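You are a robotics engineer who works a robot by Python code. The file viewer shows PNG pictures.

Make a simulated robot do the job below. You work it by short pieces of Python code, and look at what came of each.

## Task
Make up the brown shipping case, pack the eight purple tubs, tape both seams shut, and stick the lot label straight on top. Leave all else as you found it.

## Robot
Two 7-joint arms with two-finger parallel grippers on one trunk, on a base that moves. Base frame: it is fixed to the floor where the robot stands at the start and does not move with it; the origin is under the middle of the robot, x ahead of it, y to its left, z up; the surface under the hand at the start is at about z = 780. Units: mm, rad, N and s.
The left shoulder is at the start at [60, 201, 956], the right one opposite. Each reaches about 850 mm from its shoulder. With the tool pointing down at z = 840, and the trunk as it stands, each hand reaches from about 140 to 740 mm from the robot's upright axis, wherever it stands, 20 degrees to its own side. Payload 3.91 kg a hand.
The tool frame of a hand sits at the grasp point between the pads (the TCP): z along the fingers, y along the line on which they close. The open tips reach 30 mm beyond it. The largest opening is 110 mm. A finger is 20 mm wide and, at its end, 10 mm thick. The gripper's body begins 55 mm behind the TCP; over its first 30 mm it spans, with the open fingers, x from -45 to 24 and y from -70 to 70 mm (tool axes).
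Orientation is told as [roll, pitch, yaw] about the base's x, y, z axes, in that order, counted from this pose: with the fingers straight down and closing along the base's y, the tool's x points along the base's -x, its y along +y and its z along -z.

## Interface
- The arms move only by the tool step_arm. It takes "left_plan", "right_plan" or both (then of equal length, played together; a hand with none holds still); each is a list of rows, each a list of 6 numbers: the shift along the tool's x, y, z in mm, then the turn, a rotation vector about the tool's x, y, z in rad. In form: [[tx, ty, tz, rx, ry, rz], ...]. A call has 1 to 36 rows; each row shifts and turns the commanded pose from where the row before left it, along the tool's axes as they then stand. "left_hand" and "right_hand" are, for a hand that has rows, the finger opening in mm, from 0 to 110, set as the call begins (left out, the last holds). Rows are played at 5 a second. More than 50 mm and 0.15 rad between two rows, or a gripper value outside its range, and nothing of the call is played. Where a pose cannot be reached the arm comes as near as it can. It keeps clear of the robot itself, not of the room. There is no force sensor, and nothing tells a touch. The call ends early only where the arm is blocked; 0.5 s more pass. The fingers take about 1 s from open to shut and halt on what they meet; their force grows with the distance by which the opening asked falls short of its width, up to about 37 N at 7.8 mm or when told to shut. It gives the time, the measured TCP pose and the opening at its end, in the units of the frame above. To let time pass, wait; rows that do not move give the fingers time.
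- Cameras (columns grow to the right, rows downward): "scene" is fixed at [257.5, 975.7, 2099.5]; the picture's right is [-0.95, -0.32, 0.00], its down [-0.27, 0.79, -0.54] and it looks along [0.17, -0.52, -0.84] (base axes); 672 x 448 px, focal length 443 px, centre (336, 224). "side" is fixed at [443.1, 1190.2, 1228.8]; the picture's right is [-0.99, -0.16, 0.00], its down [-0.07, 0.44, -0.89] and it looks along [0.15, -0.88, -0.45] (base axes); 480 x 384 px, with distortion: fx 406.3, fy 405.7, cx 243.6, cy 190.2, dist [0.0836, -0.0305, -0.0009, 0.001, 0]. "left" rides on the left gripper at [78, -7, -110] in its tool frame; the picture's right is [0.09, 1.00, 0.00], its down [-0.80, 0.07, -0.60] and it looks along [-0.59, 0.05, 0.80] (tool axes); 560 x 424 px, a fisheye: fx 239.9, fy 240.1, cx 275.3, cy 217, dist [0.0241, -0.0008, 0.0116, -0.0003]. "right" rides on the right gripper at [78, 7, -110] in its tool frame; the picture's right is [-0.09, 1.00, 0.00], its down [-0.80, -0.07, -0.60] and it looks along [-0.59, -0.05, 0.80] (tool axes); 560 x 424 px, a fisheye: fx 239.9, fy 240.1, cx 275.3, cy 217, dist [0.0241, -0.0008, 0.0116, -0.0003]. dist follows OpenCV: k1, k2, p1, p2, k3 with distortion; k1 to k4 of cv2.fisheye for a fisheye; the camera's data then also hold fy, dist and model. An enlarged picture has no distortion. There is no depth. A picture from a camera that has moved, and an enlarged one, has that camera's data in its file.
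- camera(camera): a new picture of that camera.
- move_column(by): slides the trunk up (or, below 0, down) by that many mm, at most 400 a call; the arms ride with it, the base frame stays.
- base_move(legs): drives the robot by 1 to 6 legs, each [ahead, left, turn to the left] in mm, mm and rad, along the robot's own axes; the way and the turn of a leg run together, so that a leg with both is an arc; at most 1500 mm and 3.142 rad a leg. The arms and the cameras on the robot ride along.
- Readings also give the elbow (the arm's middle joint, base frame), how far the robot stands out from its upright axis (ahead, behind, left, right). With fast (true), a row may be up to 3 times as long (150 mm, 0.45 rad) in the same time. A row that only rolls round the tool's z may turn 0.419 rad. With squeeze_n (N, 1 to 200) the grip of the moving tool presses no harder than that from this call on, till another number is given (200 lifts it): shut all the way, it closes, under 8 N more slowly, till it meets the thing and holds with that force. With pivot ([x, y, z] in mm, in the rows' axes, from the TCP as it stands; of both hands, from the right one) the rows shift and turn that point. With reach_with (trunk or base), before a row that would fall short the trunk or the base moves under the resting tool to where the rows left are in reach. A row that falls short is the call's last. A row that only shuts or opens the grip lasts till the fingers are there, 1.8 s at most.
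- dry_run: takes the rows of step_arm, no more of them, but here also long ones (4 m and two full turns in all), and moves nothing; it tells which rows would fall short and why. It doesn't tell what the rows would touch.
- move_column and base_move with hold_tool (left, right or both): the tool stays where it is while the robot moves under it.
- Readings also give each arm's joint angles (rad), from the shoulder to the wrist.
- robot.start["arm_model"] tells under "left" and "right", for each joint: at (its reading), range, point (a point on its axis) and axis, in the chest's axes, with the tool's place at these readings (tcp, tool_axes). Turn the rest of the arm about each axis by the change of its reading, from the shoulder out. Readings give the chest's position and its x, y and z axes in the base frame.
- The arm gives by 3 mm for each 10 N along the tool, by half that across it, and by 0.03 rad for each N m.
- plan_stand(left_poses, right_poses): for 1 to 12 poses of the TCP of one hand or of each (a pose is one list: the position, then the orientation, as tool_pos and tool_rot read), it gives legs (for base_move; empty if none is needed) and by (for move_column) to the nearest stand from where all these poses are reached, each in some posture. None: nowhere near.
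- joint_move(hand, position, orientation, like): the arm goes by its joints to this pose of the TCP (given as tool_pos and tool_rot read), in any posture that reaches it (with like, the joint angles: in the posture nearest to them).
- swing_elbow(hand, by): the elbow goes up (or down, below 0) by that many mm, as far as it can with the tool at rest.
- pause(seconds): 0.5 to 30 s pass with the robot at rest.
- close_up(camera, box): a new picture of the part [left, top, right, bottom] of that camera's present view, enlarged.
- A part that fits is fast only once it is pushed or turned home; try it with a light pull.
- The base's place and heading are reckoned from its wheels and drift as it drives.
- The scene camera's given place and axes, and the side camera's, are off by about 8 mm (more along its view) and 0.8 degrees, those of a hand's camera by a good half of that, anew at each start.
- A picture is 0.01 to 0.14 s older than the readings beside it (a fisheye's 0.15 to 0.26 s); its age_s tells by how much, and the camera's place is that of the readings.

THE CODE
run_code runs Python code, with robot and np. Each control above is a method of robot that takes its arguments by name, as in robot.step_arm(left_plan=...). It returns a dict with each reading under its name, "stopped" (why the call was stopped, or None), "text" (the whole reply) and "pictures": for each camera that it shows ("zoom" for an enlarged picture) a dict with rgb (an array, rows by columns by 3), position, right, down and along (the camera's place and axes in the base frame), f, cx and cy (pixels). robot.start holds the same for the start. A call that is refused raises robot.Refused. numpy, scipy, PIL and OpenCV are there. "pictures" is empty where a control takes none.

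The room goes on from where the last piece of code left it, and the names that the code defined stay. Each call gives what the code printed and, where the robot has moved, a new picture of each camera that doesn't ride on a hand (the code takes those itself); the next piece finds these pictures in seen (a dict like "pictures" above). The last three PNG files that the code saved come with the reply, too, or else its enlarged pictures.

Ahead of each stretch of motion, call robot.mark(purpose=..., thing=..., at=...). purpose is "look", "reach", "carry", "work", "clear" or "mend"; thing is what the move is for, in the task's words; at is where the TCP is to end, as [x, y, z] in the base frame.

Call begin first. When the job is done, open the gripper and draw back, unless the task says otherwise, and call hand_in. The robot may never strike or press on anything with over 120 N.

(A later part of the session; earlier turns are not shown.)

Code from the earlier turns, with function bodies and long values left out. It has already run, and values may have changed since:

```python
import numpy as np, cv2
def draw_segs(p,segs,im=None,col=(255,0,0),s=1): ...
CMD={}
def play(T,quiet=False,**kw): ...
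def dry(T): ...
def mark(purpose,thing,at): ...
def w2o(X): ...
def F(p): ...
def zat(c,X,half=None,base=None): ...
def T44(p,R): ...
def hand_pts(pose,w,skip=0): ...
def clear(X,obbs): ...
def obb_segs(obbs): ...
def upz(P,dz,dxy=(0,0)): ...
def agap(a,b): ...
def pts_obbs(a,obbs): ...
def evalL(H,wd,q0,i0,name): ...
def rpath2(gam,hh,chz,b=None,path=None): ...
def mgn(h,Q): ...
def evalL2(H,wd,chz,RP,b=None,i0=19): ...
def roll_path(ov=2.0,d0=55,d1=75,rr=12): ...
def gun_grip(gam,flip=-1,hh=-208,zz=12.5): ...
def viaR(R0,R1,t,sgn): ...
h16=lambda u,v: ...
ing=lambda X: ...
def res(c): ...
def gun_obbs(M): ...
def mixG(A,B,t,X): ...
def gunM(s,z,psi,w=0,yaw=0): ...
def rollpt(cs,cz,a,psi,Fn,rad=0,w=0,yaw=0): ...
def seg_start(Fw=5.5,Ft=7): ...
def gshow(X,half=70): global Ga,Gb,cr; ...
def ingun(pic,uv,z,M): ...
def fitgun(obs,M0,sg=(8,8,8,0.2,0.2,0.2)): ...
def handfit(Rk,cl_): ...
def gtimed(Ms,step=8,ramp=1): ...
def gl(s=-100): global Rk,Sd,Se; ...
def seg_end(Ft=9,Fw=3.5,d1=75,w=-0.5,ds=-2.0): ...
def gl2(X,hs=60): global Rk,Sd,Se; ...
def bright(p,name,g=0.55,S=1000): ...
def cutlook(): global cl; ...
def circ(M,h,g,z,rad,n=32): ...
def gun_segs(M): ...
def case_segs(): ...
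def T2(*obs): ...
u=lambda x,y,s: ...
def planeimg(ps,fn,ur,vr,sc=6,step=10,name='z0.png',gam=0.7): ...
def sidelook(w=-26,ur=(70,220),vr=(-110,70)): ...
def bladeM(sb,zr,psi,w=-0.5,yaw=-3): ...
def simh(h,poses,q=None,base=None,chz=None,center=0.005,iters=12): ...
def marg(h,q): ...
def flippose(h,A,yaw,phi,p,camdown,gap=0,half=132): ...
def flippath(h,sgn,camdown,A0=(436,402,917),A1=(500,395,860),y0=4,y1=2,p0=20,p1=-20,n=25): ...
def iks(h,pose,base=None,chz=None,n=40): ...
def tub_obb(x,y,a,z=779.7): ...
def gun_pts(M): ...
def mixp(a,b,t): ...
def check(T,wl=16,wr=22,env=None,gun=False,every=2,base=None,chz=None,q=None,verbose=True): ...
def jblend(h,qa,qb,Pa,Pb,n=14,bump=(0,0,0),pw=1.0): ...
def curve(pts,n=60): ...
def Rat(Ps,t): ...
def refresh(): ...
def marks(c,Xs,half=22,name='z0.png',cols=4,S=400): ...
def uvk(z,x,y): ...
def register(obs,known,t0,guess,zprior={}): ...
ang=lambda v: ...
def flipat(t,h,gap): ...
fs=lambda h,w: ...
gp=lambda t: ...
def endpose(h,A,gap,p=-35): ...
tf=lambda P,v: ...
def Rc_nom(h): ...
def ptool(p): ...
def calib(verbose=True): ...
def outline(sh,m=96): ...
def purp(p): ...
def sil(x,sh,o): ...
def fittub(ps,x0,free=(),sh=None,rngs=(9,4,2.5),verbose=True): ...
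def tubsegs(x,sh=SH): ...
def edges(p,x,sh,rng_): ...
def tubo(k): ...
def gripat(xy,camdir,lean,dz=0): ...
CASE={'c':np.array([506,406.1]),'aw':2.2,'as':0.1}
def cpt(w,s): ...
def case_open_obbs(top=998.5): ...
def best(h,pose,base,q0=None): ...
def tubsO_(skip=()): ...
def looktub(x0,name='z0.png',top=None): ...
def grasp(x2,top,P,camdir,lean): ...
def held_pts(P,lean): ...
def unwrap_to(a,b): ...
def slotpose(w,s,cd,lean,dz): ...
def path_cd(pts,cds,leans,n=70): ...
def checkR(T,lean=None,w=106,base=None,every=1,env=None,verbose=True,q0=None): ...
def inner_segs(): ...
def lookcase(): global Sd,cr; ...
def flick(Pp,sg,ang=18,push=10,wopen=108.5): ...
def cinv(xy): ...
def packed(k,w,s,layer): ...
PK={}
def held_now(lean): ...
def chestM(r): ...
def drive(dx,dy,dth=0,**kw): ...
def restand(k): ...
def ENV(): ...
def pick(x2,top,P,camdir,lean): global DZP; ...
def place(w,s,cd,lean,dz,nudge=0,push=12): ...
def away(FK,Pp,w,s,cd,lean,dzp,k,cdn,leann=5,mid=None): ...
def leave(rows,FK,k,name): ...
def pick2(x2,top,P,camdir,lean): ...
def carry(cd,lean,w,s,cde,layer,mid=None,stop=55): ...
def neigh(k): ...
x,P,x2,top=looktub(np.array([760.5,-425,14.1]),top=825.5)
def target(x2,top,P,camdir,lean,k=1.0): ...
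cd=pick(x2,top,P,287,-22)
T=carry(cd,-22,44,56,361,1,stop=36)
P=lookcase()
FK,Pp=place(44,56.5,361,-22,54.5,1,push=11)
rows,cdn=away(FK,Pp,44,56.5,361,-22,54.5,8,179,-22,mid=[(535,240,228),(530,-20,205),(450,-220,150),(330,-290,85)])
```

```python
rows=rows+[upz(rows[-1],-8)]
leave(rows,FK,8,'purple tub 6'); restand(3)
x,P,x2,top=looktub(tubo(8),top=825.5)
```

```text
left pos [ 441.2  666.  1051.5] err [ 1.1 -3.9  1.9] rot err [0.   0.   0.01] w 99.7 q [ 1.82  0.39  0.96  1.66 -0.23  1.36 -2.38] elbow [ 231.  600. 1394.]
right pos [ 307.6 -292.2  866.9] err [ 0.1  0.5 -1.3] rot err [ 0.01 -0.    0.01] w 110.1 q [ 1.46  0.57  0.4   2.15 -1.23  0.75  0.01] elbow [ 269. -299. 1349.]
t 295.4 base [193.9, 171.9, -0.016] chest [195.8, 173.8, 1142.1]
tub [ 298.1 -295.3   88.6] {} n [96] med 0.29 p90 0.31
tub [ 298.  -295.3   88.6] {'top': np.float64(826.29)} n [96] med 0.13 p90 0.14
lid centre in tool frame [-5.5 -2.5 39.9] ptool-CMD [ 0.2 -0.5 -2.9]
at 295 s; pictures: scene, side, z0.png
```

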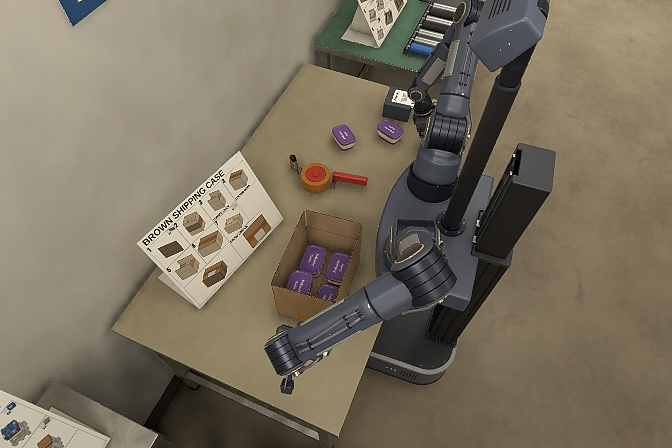

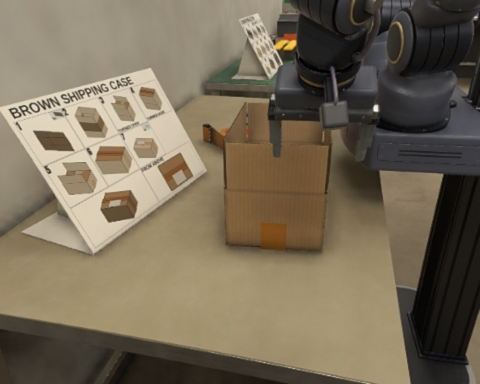

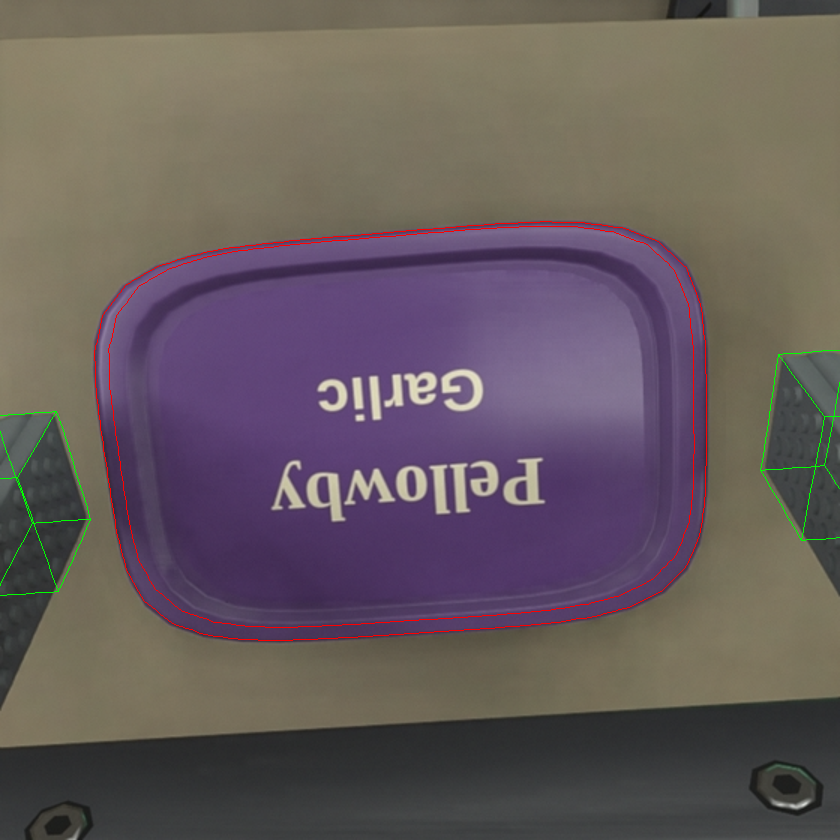

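```python
def pick2(x2,top,P,camdir,lean,th=1.3):
    L=P[1].T@(np.array([x2[0],x2[1],top])-P[0])
    if abs(L[1])>th:
        Gc,cd=target(x2,top,P,camdir,lean); d=CMD['right'][0][2]-Gc[0][2]
        play({'right':[upz(Gc,min(d,20 if abs(lean)<10 else 22))]},quiet=True); x,P,x2,top=looktub(x2,top=top)
    return pick(x2,top,P,camdir,lean)
cd=pick2(x2,top,P,179,-22)
if cd is not None:
    T=carry(cd,-22,44,-55,361,1,mid=[(345,-288,110),(455,-215,180),(530,-20,245),(540,240,260)],stop=46); O=checkR(T,-22,every=3,env=ENV()); dry(T)
```

```text
tub [ 295.9 -295.6   88.7] {} n [96] med 0.49 p90 0.71
tub [ 296.1 -295.7   88.7] {'top': np.float64(824.41)} n [96] med 0.09 p90 0.13
lid centre in tool frame [-5.  -1.5 38. ] ptool-CMD [ 0.4  0.4 -3.5]
tub [ 297.3 -294.6   88.8] {} n [87] med 0.1 p90 0.31
tub [ 297.4 -294.6   88.9] {'top': np.float64(823.79)} n [87] med 0.06 p90 0.14
lid centre in tool frame [ 1.3 -0.3 14.6] ptool-CMD [ 0.8  1.8 -4.8]
w 105.5
dz by reading -4.9
0 [ 303. -296.  857.] hand 77 tub 72 arms 279 err 0 dq 0.08 m 0.51 [ 1.44  0.59  0.36  2.14 -1.25  0.73  0.02]
3 [ 329. -290.  929.] hand 97 tub 53 arms 279 err 0 dq 0.08 m 0.42 [ 1.4   0.35  0.47  2.23 -1.13  0.81 -0.26]
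6 [ 373. -276.  970.] hand 111 tub 80 arms 279 err 0 dq 0.08 m 0.36 [ 1.29  0.22  0.56  2.29 -1.12  0.86 -0.51]
9 [ 428. -238. 1004.] hand 145 tub 113 arms 279 err 0 dq 0.06 m 0.33 [ 1.13  0.15  0.69  2.32 -1.1   0.93 -0.7 ]
12 [ 474. -180. 1037.] hand 181 tub 151 arms 279 err 0 dq 0.06 m 0.32 [ 0.96  0.1   0.83  2.34 -1.04  0.99 -0.9 ]
15 [ 514.  -83. 1073.] hand 211 tub 183 arms 279 err 0 dq 0.11 m 0.36 [ 0.69  0.18  1.03  2.29 -0.98  1.16 -0.98]
18 [ 528.   29. 1091.] hand 214 tub 192 arms 276 err 0 dq 0.13 m 0.43 [ 0.32  0.41  1.11  2.22 -1.03  1.33 -0.96]
21 [ 530.  147. 1100.] hand 103 tub 79 arms 206 err 0 dq 0.12 m 0.58 [-0.05  0.66  1.07  2.08 -1.12  1.41 -1.04]
24 [ 534.  282. 1100.] hand 85 tub 41 arms 149 err 0 dq 0.11 m 0.57 [-0.38  0.92  0.99  1.79 -1.23  1.43 -1.24]
27 [ 539.  358. 1026.] hand 18 tub 13 arms 106 err 0 dq 0.08 m 0.70 [-0.53  1.15  0.84  1.64 -1.38  1.31 -1.29]
30 [543. 355. 936.] hand 9 tub 9 arms 97 err 0 dq 0.03 m 0.77 [-0.54  1.29  0.69  1.67 -1.52  1.16 -1.16]
31 rows; min hand 9.1 tub 8.8 arms 96; max err 0.0 dq 0.13; margin 0.32 q end [-0.54  1.29  0.69  1.67 -1.52  1.16 -1.16]
31 rows; every row is in reach
at 298 s; pictures: scene, side, z0.png
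```

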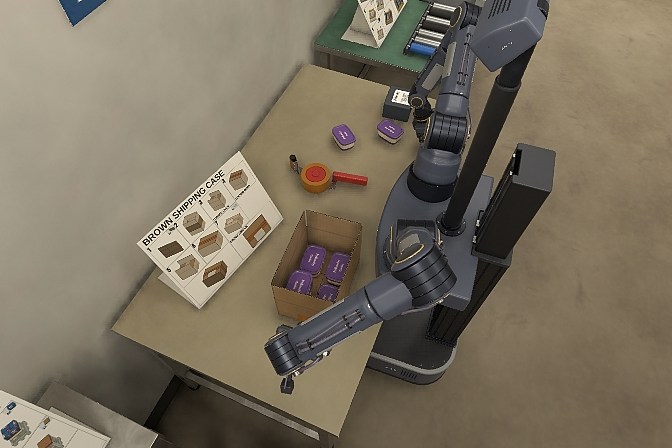

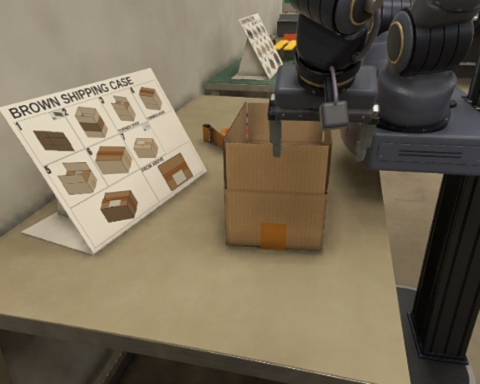

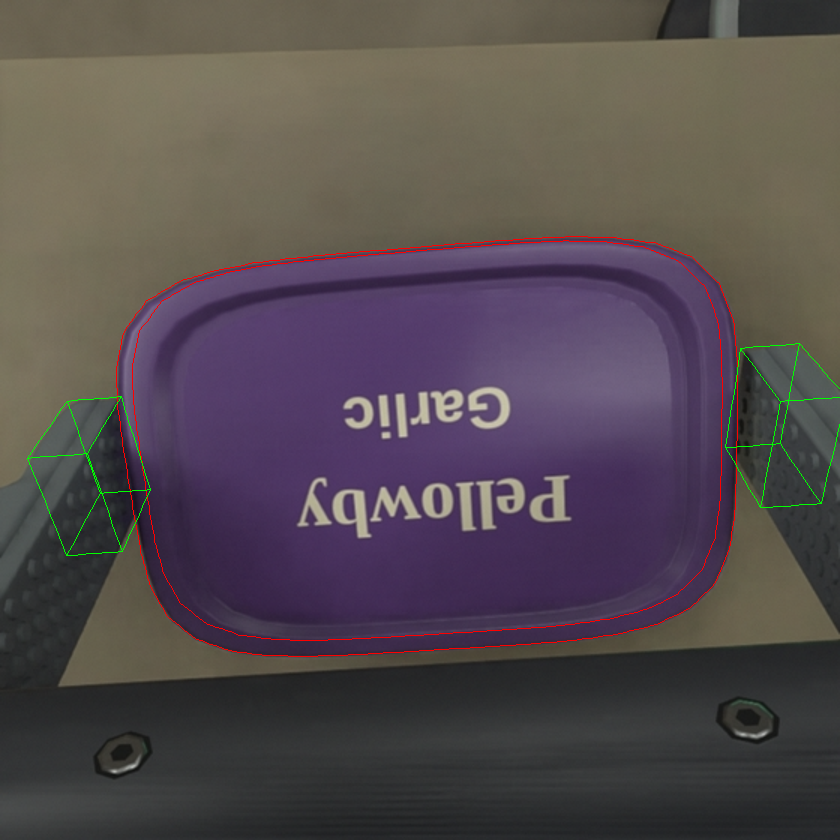

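```python
mark('carry','purple tub 8 into the case',slotpose(44,-55,361,-22,50)[0])
play(T)
P=lookcase(); v=neigh(6)
x,P,x2,top=looktub(np.array([*cpt(44,-51),92.]),'z1.png',top=916); print(cinv(x2),top)
```

```text
left pos [ 442.5  666.  1050.3] err [ 2.4 -3.9  0.7] rot err [0.   0.   0.01] w 99.7 q [ 1.82  0.38  0.96  1.67 -0.22  1.36 -2.38] elbow [ 230.  594. 1394.]
right pos [542.3 354.4 934.4] err [-0.3 -0.6 -1.8] rot err [-0.01 -0.    0.  ] w 105.7 q [-0.46  1.36  0.81  1.68 -1.62  1.26 -1.16] elbow [ 550.   84. 1258.]
t 305.1 base [193.9, 171.9, -0.016] chest [198.3, 175.3, 1140.8]
ptool-CMD [-0.  -1.3 -2.6]
tub [551.9 471.6  92.1] {} n [67] med 0.15 p90 0.56
tub [551.9 471.8  92.1] {'top': np.float64(879.75)} n [67] med 0.15 p90 0.58
lid centre in tool frame [  -7.3 -118.    54.5] ptool-CMD [-0.  -1.3 -2.6]
6 at [44.3 65.5] ang 92.1 me [ 42.2 -52.4]
tub [549.3 351.4  90.7] {} n [46] med 0.27 p90 1.29
tub [549.  353.3  91.8] {'top': np.float64(921.19)} n [46] med 0.09 p90 0.2
lid centre in tool frame [ 1.2  0.6 14. ] ptool-CMD [-0.  -1.3 -2.6]
[ 41.09 -52.91] 921.1949547608568
at 305 s; pictures: scene, side, z0.png, z2.png, z1.png
```

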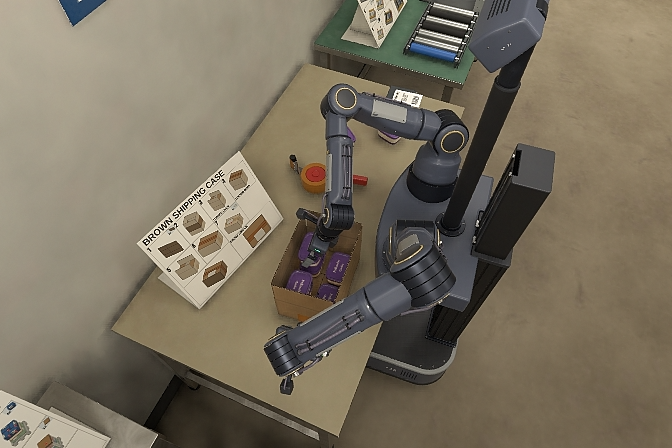

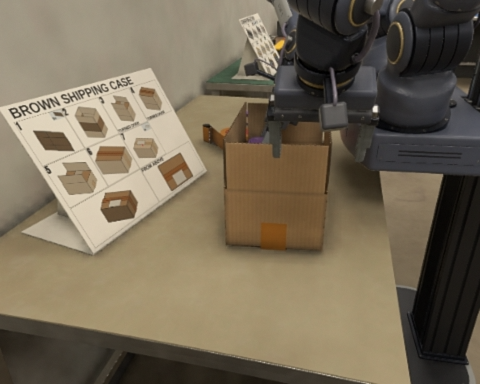

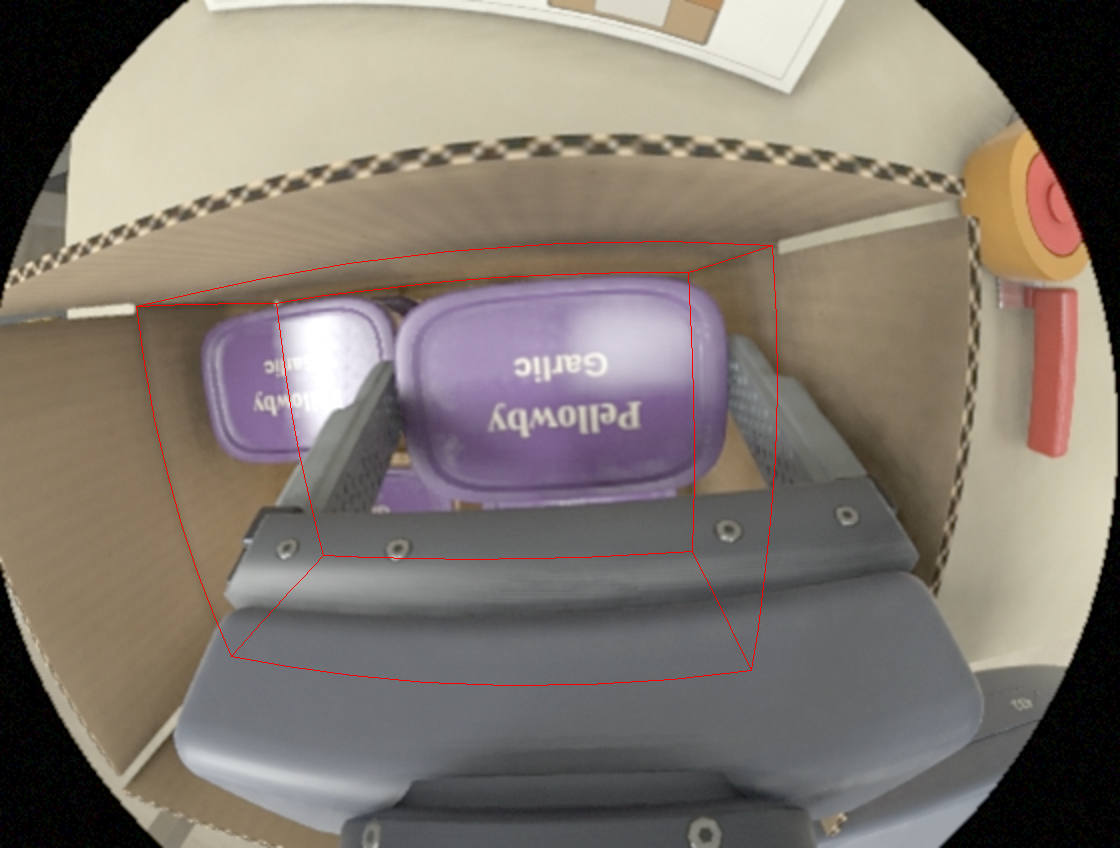

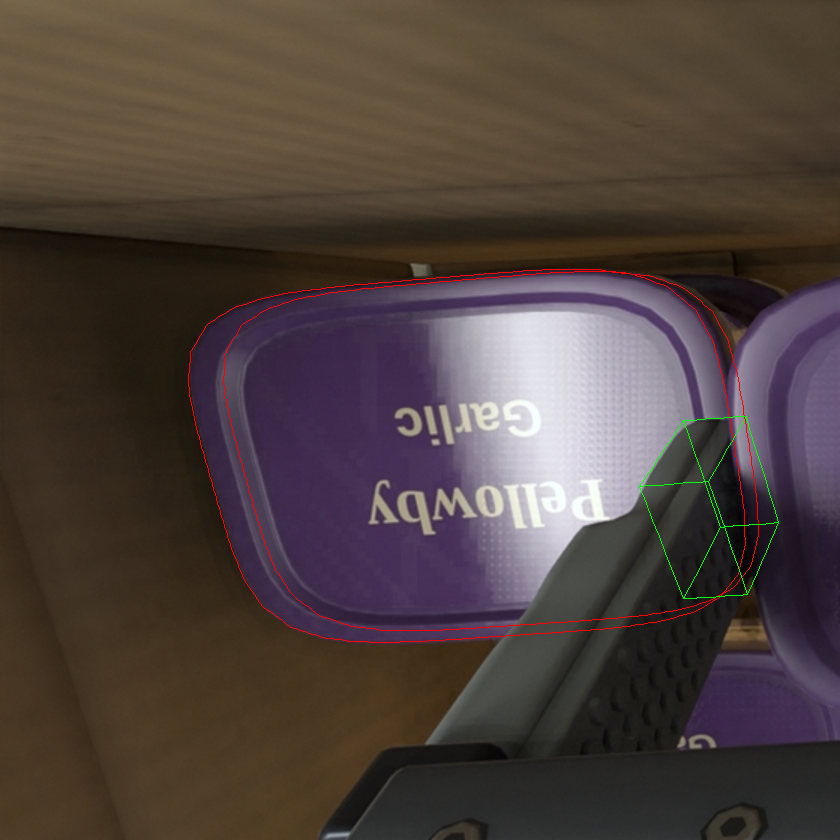

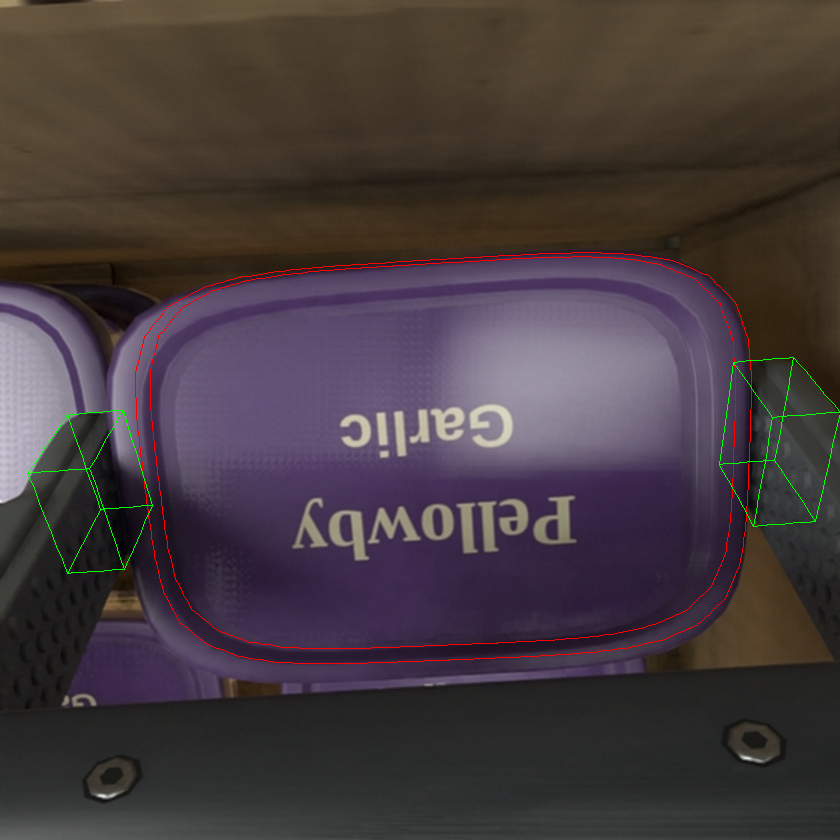

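```python
PK[6]=(*v,1)
FK,Pp=place(45,-54.5,361,-22,51.5,0)
PK[8]=(44,-56,91,1); CUR=7
rows,cdn=away(FK,Pp,45,-54.5,361,-22,51.5,7,246,5,mid=[(535,240,228),(535,-20,200),(490,-250,100)]); rows=rows[:-1]+[upz(rows[-1],0),upz(rows[-1],-8)]; restand(3)
DISP=[(T44(w2o([455,-468,780]),np.eye(3)),(-75,65,-55,55,0,80))]
O=checkR({'right':rows},None,110,every=3,env=ENV()+DISP); print(cdn); r=dry({'right':rows})
if 'every row' in r['text']:
    leave(rows,FK,7,'')
    x,P,x2,top=looktub(tubo(7),top=825.5)
```

```text
placed err [1.8 1.4 1.7] dz read 53.2
w 109.9
0 [545. 352. 908.] hand 1 tub 999 arms 104 err 0 dq 0.03 m 0.66 [-0.46  1.4   0.76  1.67 -1.66  1.22 -1.13]
3 [ 540.  368. 1022.] hand 25 tub 999 arms 104 err 0 dq 0.09 m 0.66 [-0.52  1.21  0.88  1.61 -1.42  1.35 -1.28]
6 [ 530.  261. 1070.] hand 56 tub 999 arms 151 err 0 dq 0.09 m 0.61 [-0.34  0.93  0.95  1.84 -1.19  1.4  -1.09]
9 [ 531.  132. 1065.] hand 98 tub 999 arms 232 err 0 dq 0.13 m 0.58 [ 0.01  0.67  0.97  2.07 -1.03  1.29 -0.97]
12 [ 534.    4. 1047.] hand 182 tub 999 arms 279 err 0 dq 0.16 m 0.45 [ 0.48  0.41  0.96  2.2  -0.91  1.1  -1.05]
15 [ 526. -109. 1018.] hand 161 tub 999 arms 279 err 0 dq 0.12 m 0.45 [ 0.88  0.28  0.85  2.21 -0.81  0.9  -1.21]
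18 [ 500. -218.  966.] hand 109 tub 999 arms 279 err 0 dq 0.09 m 0.53 [ 1.19  0.34  0.67  2.13 -0.75  0.71 -1.34]
21 [ 468. -301.  889.] hand 77 tub 999 arms 279 err 0 dq 0.06 m 0.68 [ 1.34  0.55  0.52  1.97 -0.8   0.58 -1.44]
23 [ 464. -309.  870.] hand 65 tub 999 arms 279 err 0 dq 0.02 m 0.71 [ 1.34  0.6   0.48  1.95 -0.82  0.54 -1.44]
24 rows; min hand 0.7 tub 999.0 arms 96; max err 0.0 dq 0.16; margin 0.44 q end [ 1.34  0.6   0.48  1.95 -0.82  0.54 -1.44]
245.6292270916059
24 rows; every row is in reach
left pos [ 440.6  666.9 1051.8] err [ 0.5 -3.   2.2] rot err [0.   0.   0.01] w 99.7 q [ 1.82  0.39  0.96  1.66 -0.23  1.36 -2.38] elbow [ 232.  598. 1394.]
right pos [ 466.7 -308.8  869.9] err [2.7 0.  0.3] rot err [ 0. -0.  0.] w 109.9 q [ 1.61  0.75  0.87  1.94 -1.14  0.74 -1.22] elbow [ 239. -328. 1298.]
t 312.9 base [193.9, 171.9, -0.016] chest [195.7, 173.3, 1142.7]
tub [ 464.2 -309.7  -24.3] {} n [96] med 0.11 p90 0.3
tub [ 464.2 -309.7  -24.3] {'top': np.float64(825.48)} n [96] med 0.11 p90 0.31
lid centre in tool frame [ 6.   2.8 42.7] ptool-CMD [ 3.5 -0.  -1.1]
at 313 s; pictures: scene, side, z0.png
```

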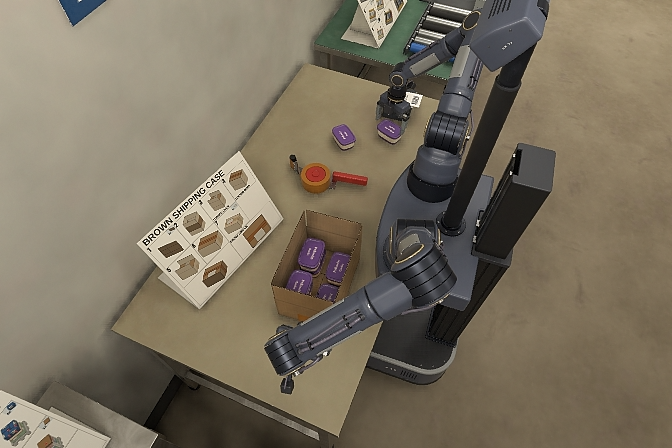

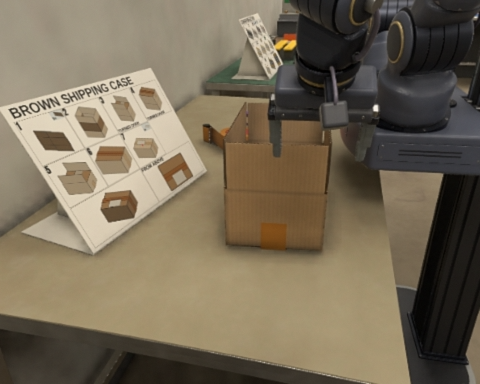

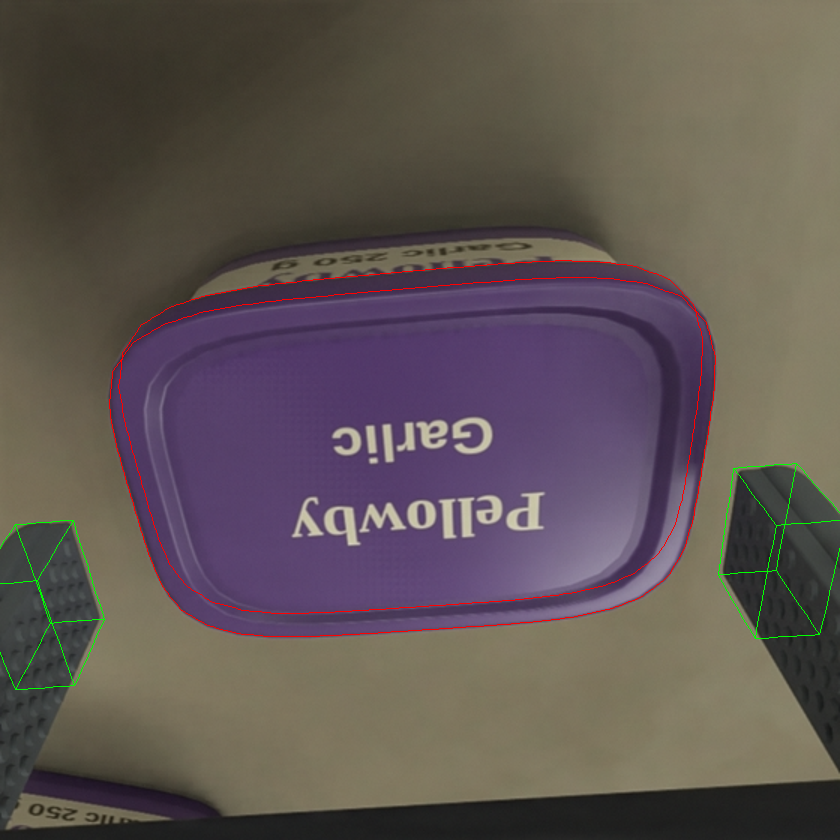

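```python
cd=pick2(x2,top,P,246,5)
if cd is not None:
    T=carry(cd,5,-44,57,360,1,mid=[(490,-250,120),(530,-20,235),(500,250,260)],stop=36); O=checkR(T,5,verbose=False,env=ENV()+DISP); r=dry(T)
    if 'every row' in r['text']:
        mark('carry','purple tub 7 into the case',slotpose(-44,57,360,5,55)[0])
        play(T); P=lookcase(); neigh(6); neigh(8)
        x,P,x2,top=looktub(np.array([*cpt(-42,53),91.]),'z1.png',top=908); print(cinv(x2),top)
```

```text
tub [ 462.5 -312.6  -24.3] {} n [96] med 0.26 p90 0.43
tub [ 462.3 -312.9  -24.3] {'top': np.float64(826.12)} n [96] med 0.13 p90 0.33
lid centre in tool frame [ 3.1  0.7 35.3] ptool-CMD [ 2.8 -2.2 -0.8]
tub [ 462.7 -312.4  -24.4] {} n [73] med 0.39 p90 0.61
tub [ 463.1 -311.7  -24.4] {'top': np.float64(825.12)} n [73] med 0.09 p90 0.18
lid centre in tool frame [-0.7 -1.4 15.7] ptool-CMD [ 2.2 -0.7 -2.2]
w 105.6
dz by reading -1.7
25 rows; min hand 6.7 tub 9.7 arms 122; max err 0.0 dq 0.21; margin 0.47 q end [-0.69  1.51  0.79  1.2  -1.01  1.23 -1.52]
25 rows; every row is in reach
left pos [ 441.5  666.5 1051.5] err [ 1.4 -3.4  1.9] rot err [0.   0.   0.01] w 99.7 q [ 1.83  0.37  0.96  1.67 -0.22  1.36 -2.38] elbow [ 231.  595. 1394.]
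right pos [467.7 460.5 926.3] err [ 0.5  4.5 -1.3] rot err [ 0.   -0.    0.01] w 105.7 q [-0.65  1.56  0.9   1.19 -1.12  1.3  -1.48] elbow [ 527.  160. 1212.]
t 321.0 base [193.9, 171.9, -0.016] chest [196.7, 177.3, 1139.6]
ptool-CMD [ 0.3  2.6 -1.4]
tub [551.4 471.6  91.6] {} n [96] med 0.3 p90 0.5
tub [551.4 471.5  91.6] {'top': np.float64(881.09)} n [96] med 0.08 p90 0.21
lid centre in tool frame [ 87.7 -10.7  37.8] ptool-CMD [ 0.3  2.6 -1.4]
6 at [43.8 65.2] ang 91.6 me [-41.9  55.6]
tub [553.  351.3  92.1] {} n [91] med 0.27 p90 0.53
tub [553.  351.7  92.1] {'top': np.float64(880.57)} n [90] med 0.16 p90 0.35
lid centre in tool frame [ 86.3 109.   38.4] ptool-CMD [ 0.3  2.6 -1.4]
8 at [ 45.1 -54.6] ang 92.1 me [-41.9  55.6]
tub [461.  459.6  90.8] {} n [61] med 0.21 p90 1.79
tub [462.3 459.3  90.9] {'top': np.float64(909.41)} n [57] med 0.19 p90 1.02
lid centre in tool frame [-3.7 -0.8 17.2] ptool-CMD [ 0.3  2.6 -1.4]
[-45.39  56.4 ] 909.4116398491988
at 321 s; pictures: scene, side, z0.png, z2.png, z1.png
```

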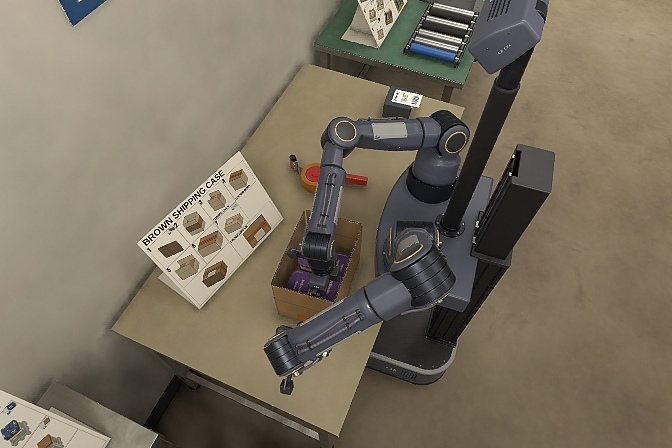

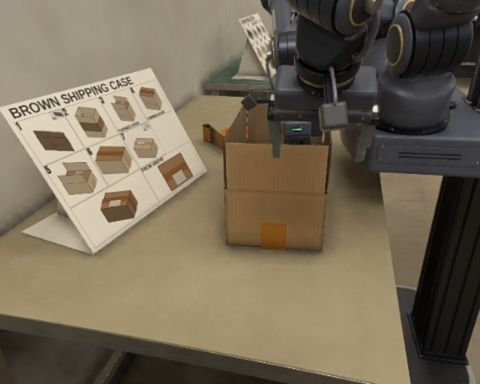

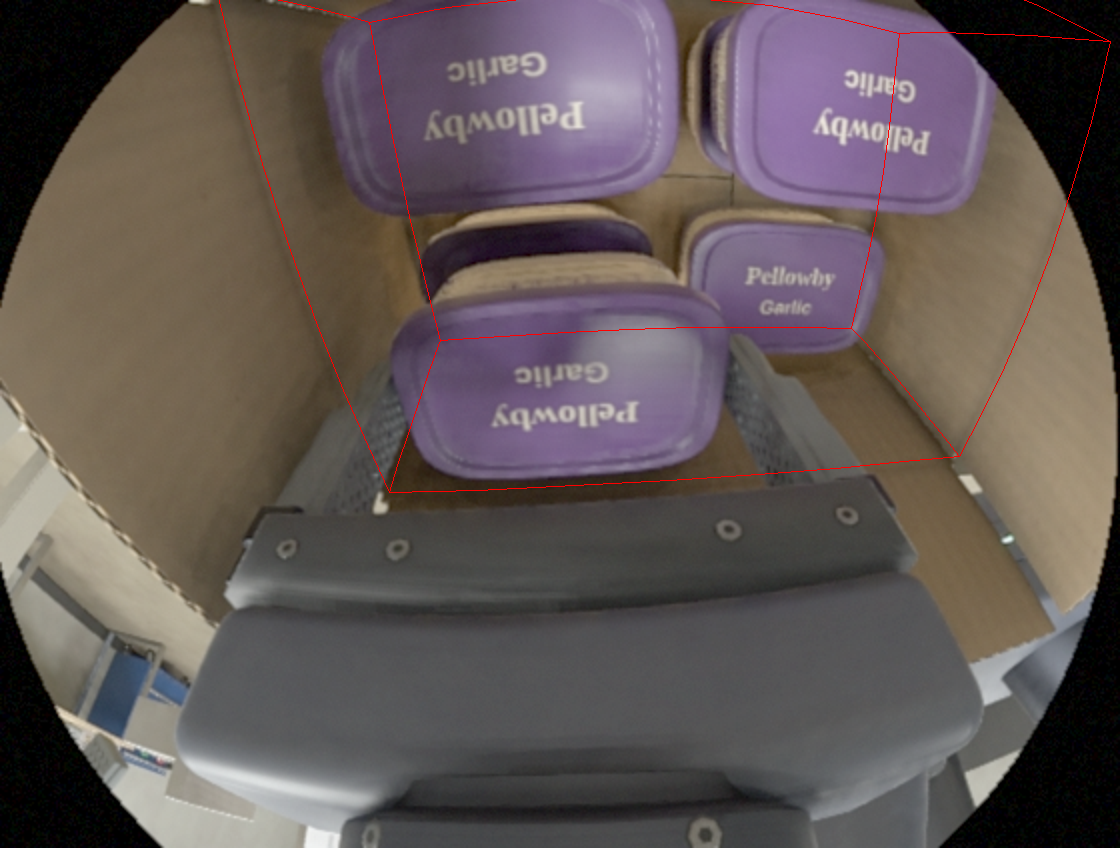

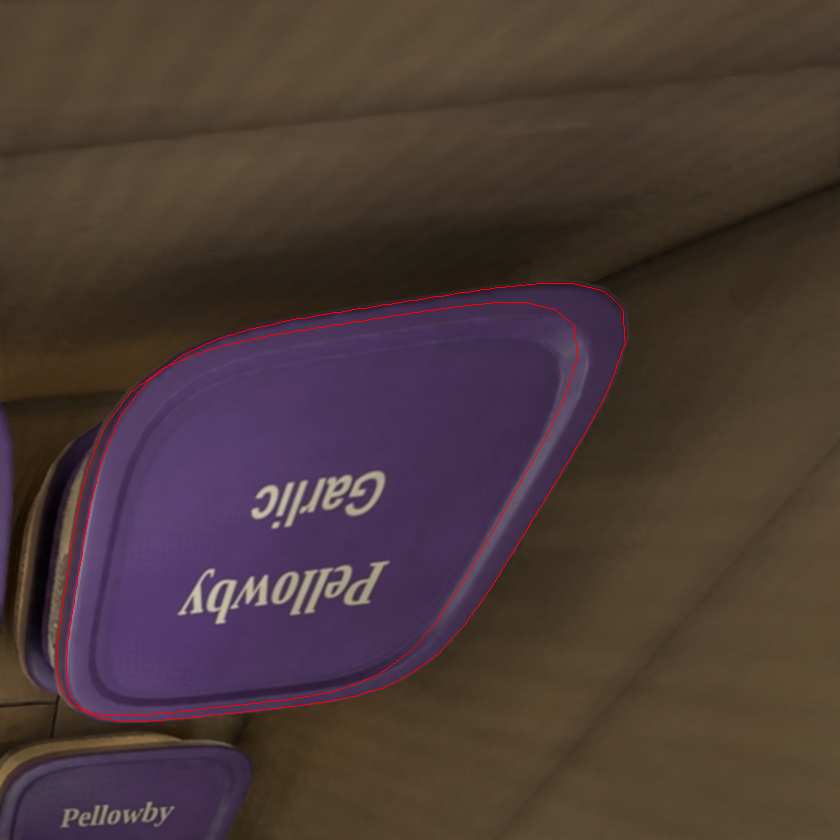

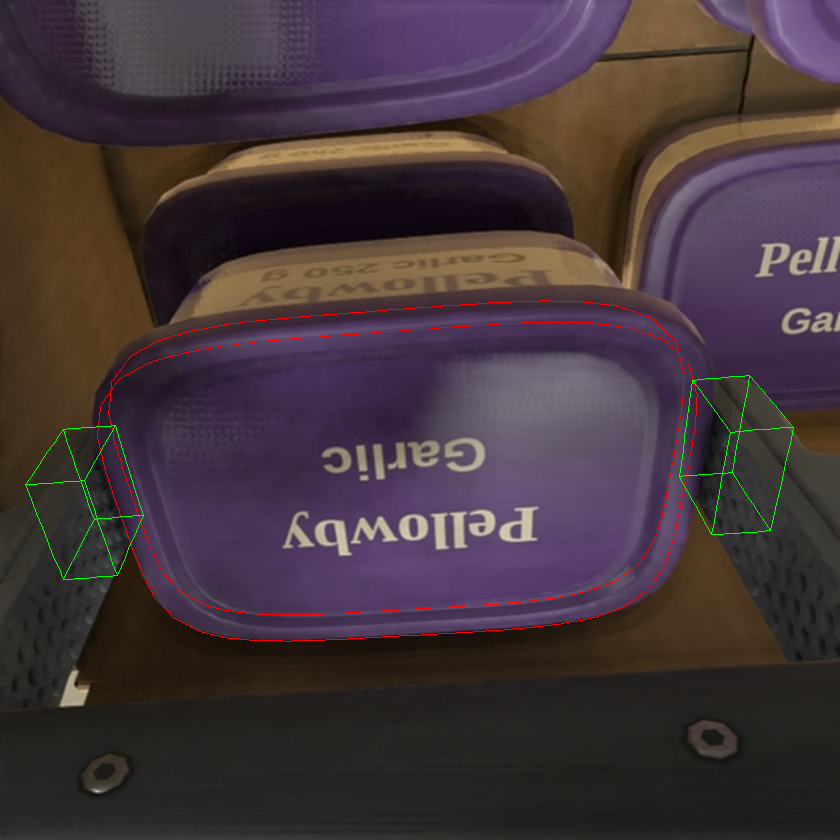

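```python
Sd=zat('scene',[*CASE['c'],900],half=85); draw_segs(F(Sd),obb_segs(case_open_obbs()),s=2).save('z1.png')
Se=zat('side',[*cpt(0,130),890],half=70); draw_segs(F(Se),obb_segs(case_open_obbs()),s=2).save('z0.png')
```

```text
at 321 s; pictures: z1.png, z0.png
```

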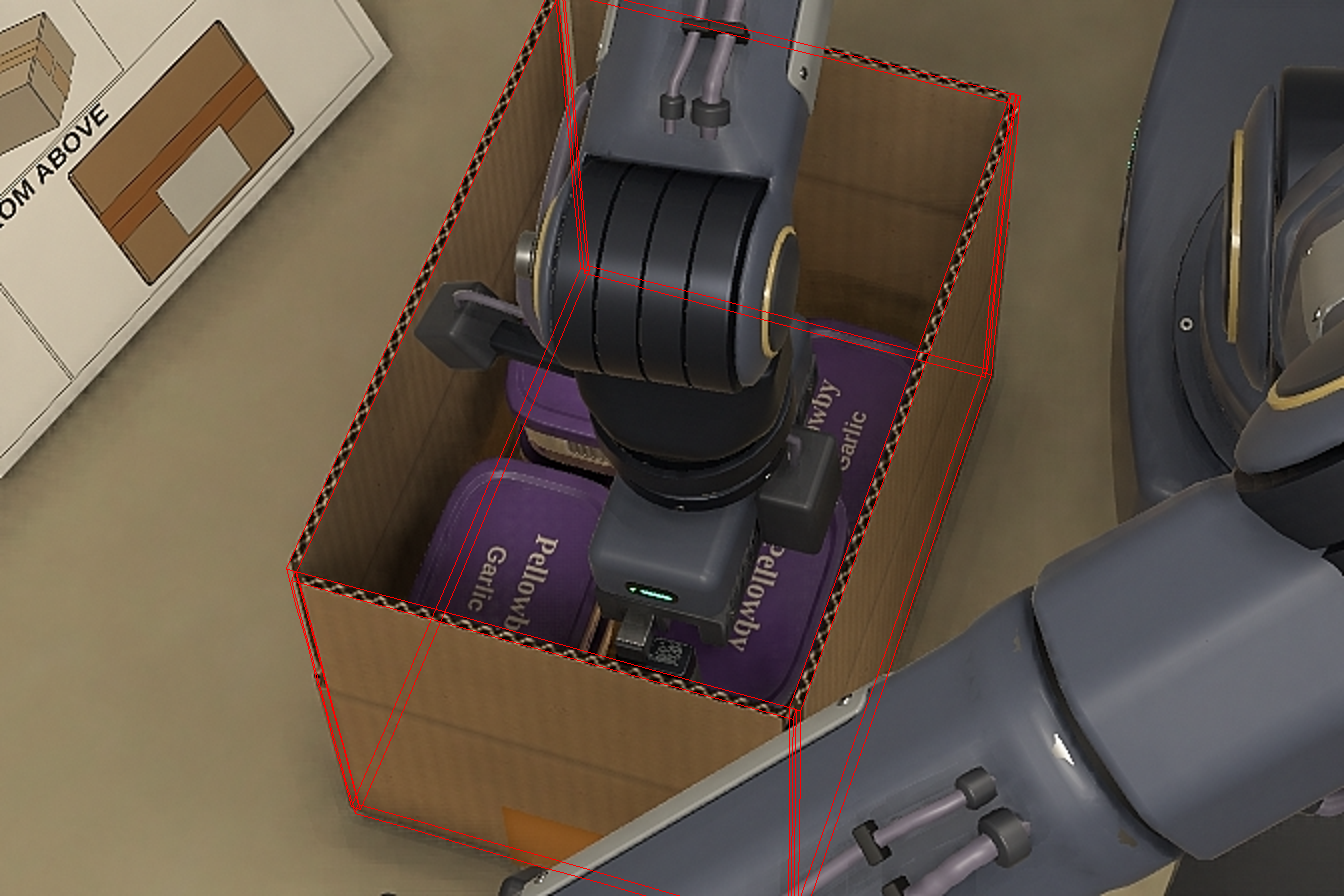

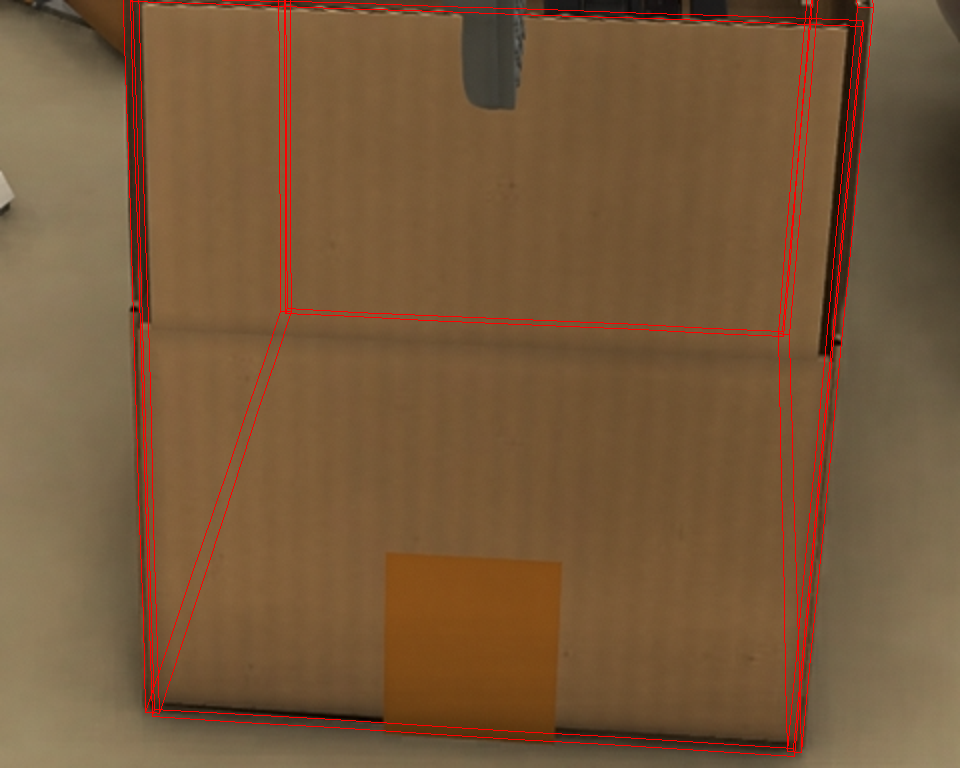

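```python
FK,Pp=place(-43,55,360,5,54.5,1,push=11)
PK[7]=(-45,64,91,1); CUR=5
rows,cdn=away(FK,Pp,-43,55,360,5,54.5,5,226,5,mid=[(500,250,228),(570,10,200),(620,-180,90)]); rows=rows+[upz(rows[-1],-8)]
O=checkR({'right':rows},None,110,verbose=False,env=ENV()+DISP); print(cdn); r=dry({'right':rows})
if 'every row' in r['text']:
    leave(rows,FK,5,'purple tub 7'); restand(3)
    x,P,x2,top=looktub(tubo(5),top=825.5)
```

```text
placed err [-1.2  2.4 -1.4] dz read 53.1
w 110.2
30 rows; min hand 2.9 tub 999.0 arms 115; max err 0.0 dq 0.20; margin 0.49 q end [ 0.75  0.77  0.32  1.73 -0.8   0.62 -0.71]
225.66101251668226
30 rows; every row is in reach
left pos [ 441.3  665.8 1050.8] err [ 1.2 -4.1  1.2] rot err [0.   0.   0.01] w 99.7 q [ 1.82  0.38  0.96  1.66 -0.23  1.36 -2.38] elbow [ 231.  597. 1396.]
right pos [ 632.9 -217.6  868. ] err [ 3.7  1.9 -1.6] rot err [-0.  0. -0.] w 110.2 q [ 0.91  0.83  0.56  1.72 -1.03  0.73 -0.56] elbow [ 403. -295. 1289.]
t 330.5 base [193.9, 171.9, -0.016] chest [197.2, 172.7, 1141.6]
tub [ 630.3 -221.4  -44.4] {} n [96] med 0.09 p90 0.3
tub [ 630.4 -221.4  -44.4] {'top': np.float64(825.46)} n [96] med 0.1 p90 0.29
lid centre in tool frame [ 6.8 -0.4 41.2] ptool-CMD [ 3.1  0.7 -2.5]
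at 331 s; pictures: scene, side, z0.png
```

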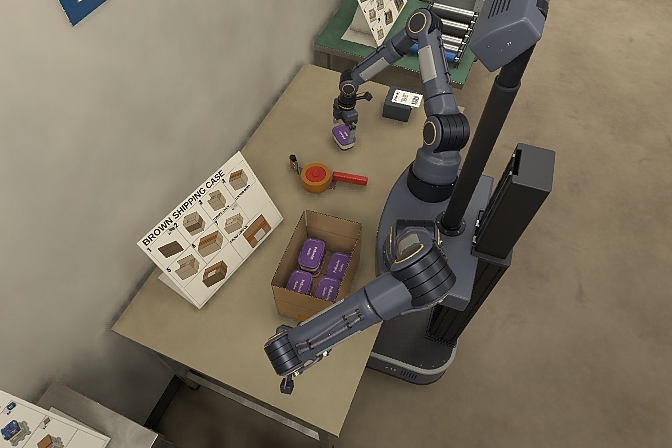

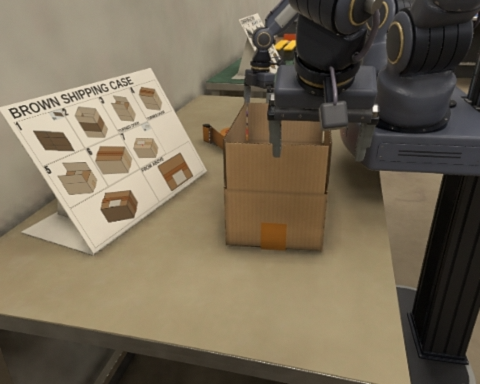

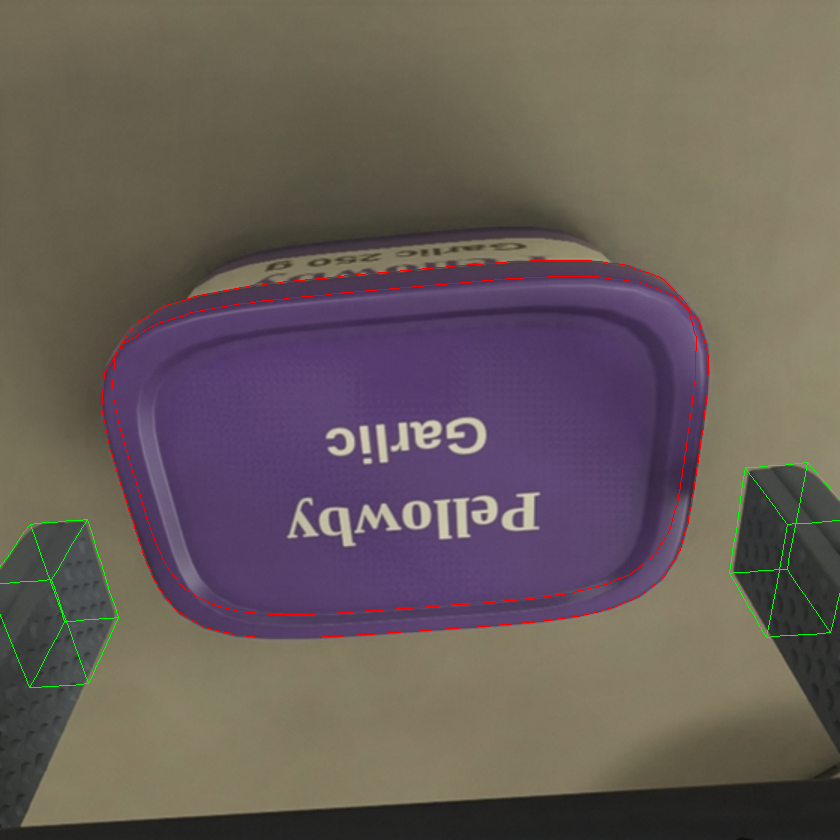

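```python
_t=target
target=lambda x2,top,P,c,l,k=0.75:_t(x2,top,P,c,l,k)
cd=pick(x2,top,P,226,5); target=_t
if cd is not None:
    T=carry(cd,5,-44,-55,360,1,mid=[(618,-175,120),(570,20,235),(495,250,260)],stop=46); O=checkR(T,5,verbose=False,env=ENV()+DISP); r=dry(T)
    if 'every row' in r['text']:
        mark('carry','purple tub 5 into the case',slotpose(-44,-55,360,5,55)[0])
        play(T); P=lookcase(); neigh(8); neigh(7)
        x,P,x2,top=looktub(np.array([*cpt(-42,-51),91.]),'z1.png',top=920); print(cinv(x2),top)
```

```text
tub [ 628.1 -225.6  -44.6] {} n [69] med 0.49 p90 2.07
tub [ 629.4 -222.7  -44.5] {'top': np.float64(822.18)} n [62] med 0.06 p90 0.17
lid centre in tool frame [ 0.8 -0.9 18.3] ptool-CMD [ 1.4  0.5 -2.8]
w 105.8
dz by reading -0.4
25 rows; min hand 8.3 tub 9.5 arms 116; max err 0.0 dq 0.14; margin 0.58 q end [-0.47  1.31  0.78  1.63 -1.05  1.12 -1.42]
25 rows; every row is in reach
left pos [ 442.2  667.3 1051.1] err [ 2.1 -2.6  1.5] rot err [0.   0.   0.01] w 99.7 q [ 1.82  0.38  0.96  1.67 -0.23  1.36 -2.38] elbow [ 229.  597. 1396.]
right pos [468.3 355.6 935.2] err [ 0.9  3.6 -2.4] rot err [ 0. -0. -0.] w 105.8 q [-0.42  1.37  0.87  1.62 -1.15  1.19 -1.37] elbow [ 557.   72. 1254.]
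t 338.4 base [193.9, 171.9, -0.016] chest [198.1, 175.1, 1143.1]
ptool-CMD [ 0.4  1.7 -3.1]
tub [553.1 350.4  92. ] {} n [85] med 0.33 p90 0.62
tub [553.1 350.7  92. ] {'top': np.float64(881.5)} n [85] med 0.04 p90 0.12
lid centre in tool frame [89.4  4.5 45.7] ptool-CMD [ 0.4  1.7 -3.1]
8 at [ 45.2 -55.6] ang 92.0 me [-41.8 -49.3]
tub [460.6 465.3  90.1] {} n [65] med 0.45 p90 1.04
tub [459.3 468.   91.1] {'top': np.float64(877.32)} n [65] med 0.15 p90 0.42
lid centre in tool frame [  -1.7 -114.4   57.5] ptool-CMD [ 0.4  1.7 -3.1]
7 at [-48.4  65.2] ang 91.1 me [-41.8 -49.3]
tub [467.2 353.8  90.8] {} n [75] med 0.42 p90 0.67
tub [466.3 353.7  90.7] {'top': np.float64(918.73)} n [77] med 0.11 p90 0.22
lid centre in tool frame [-0.2 -0.  15.9] ptool-CMD [ 0.4  1.7 -3.1]
[-41.66 -49.29] 918.7334724870861
at 338 s; pictures: scene, side, z0.png, z2.png, z1.png
```

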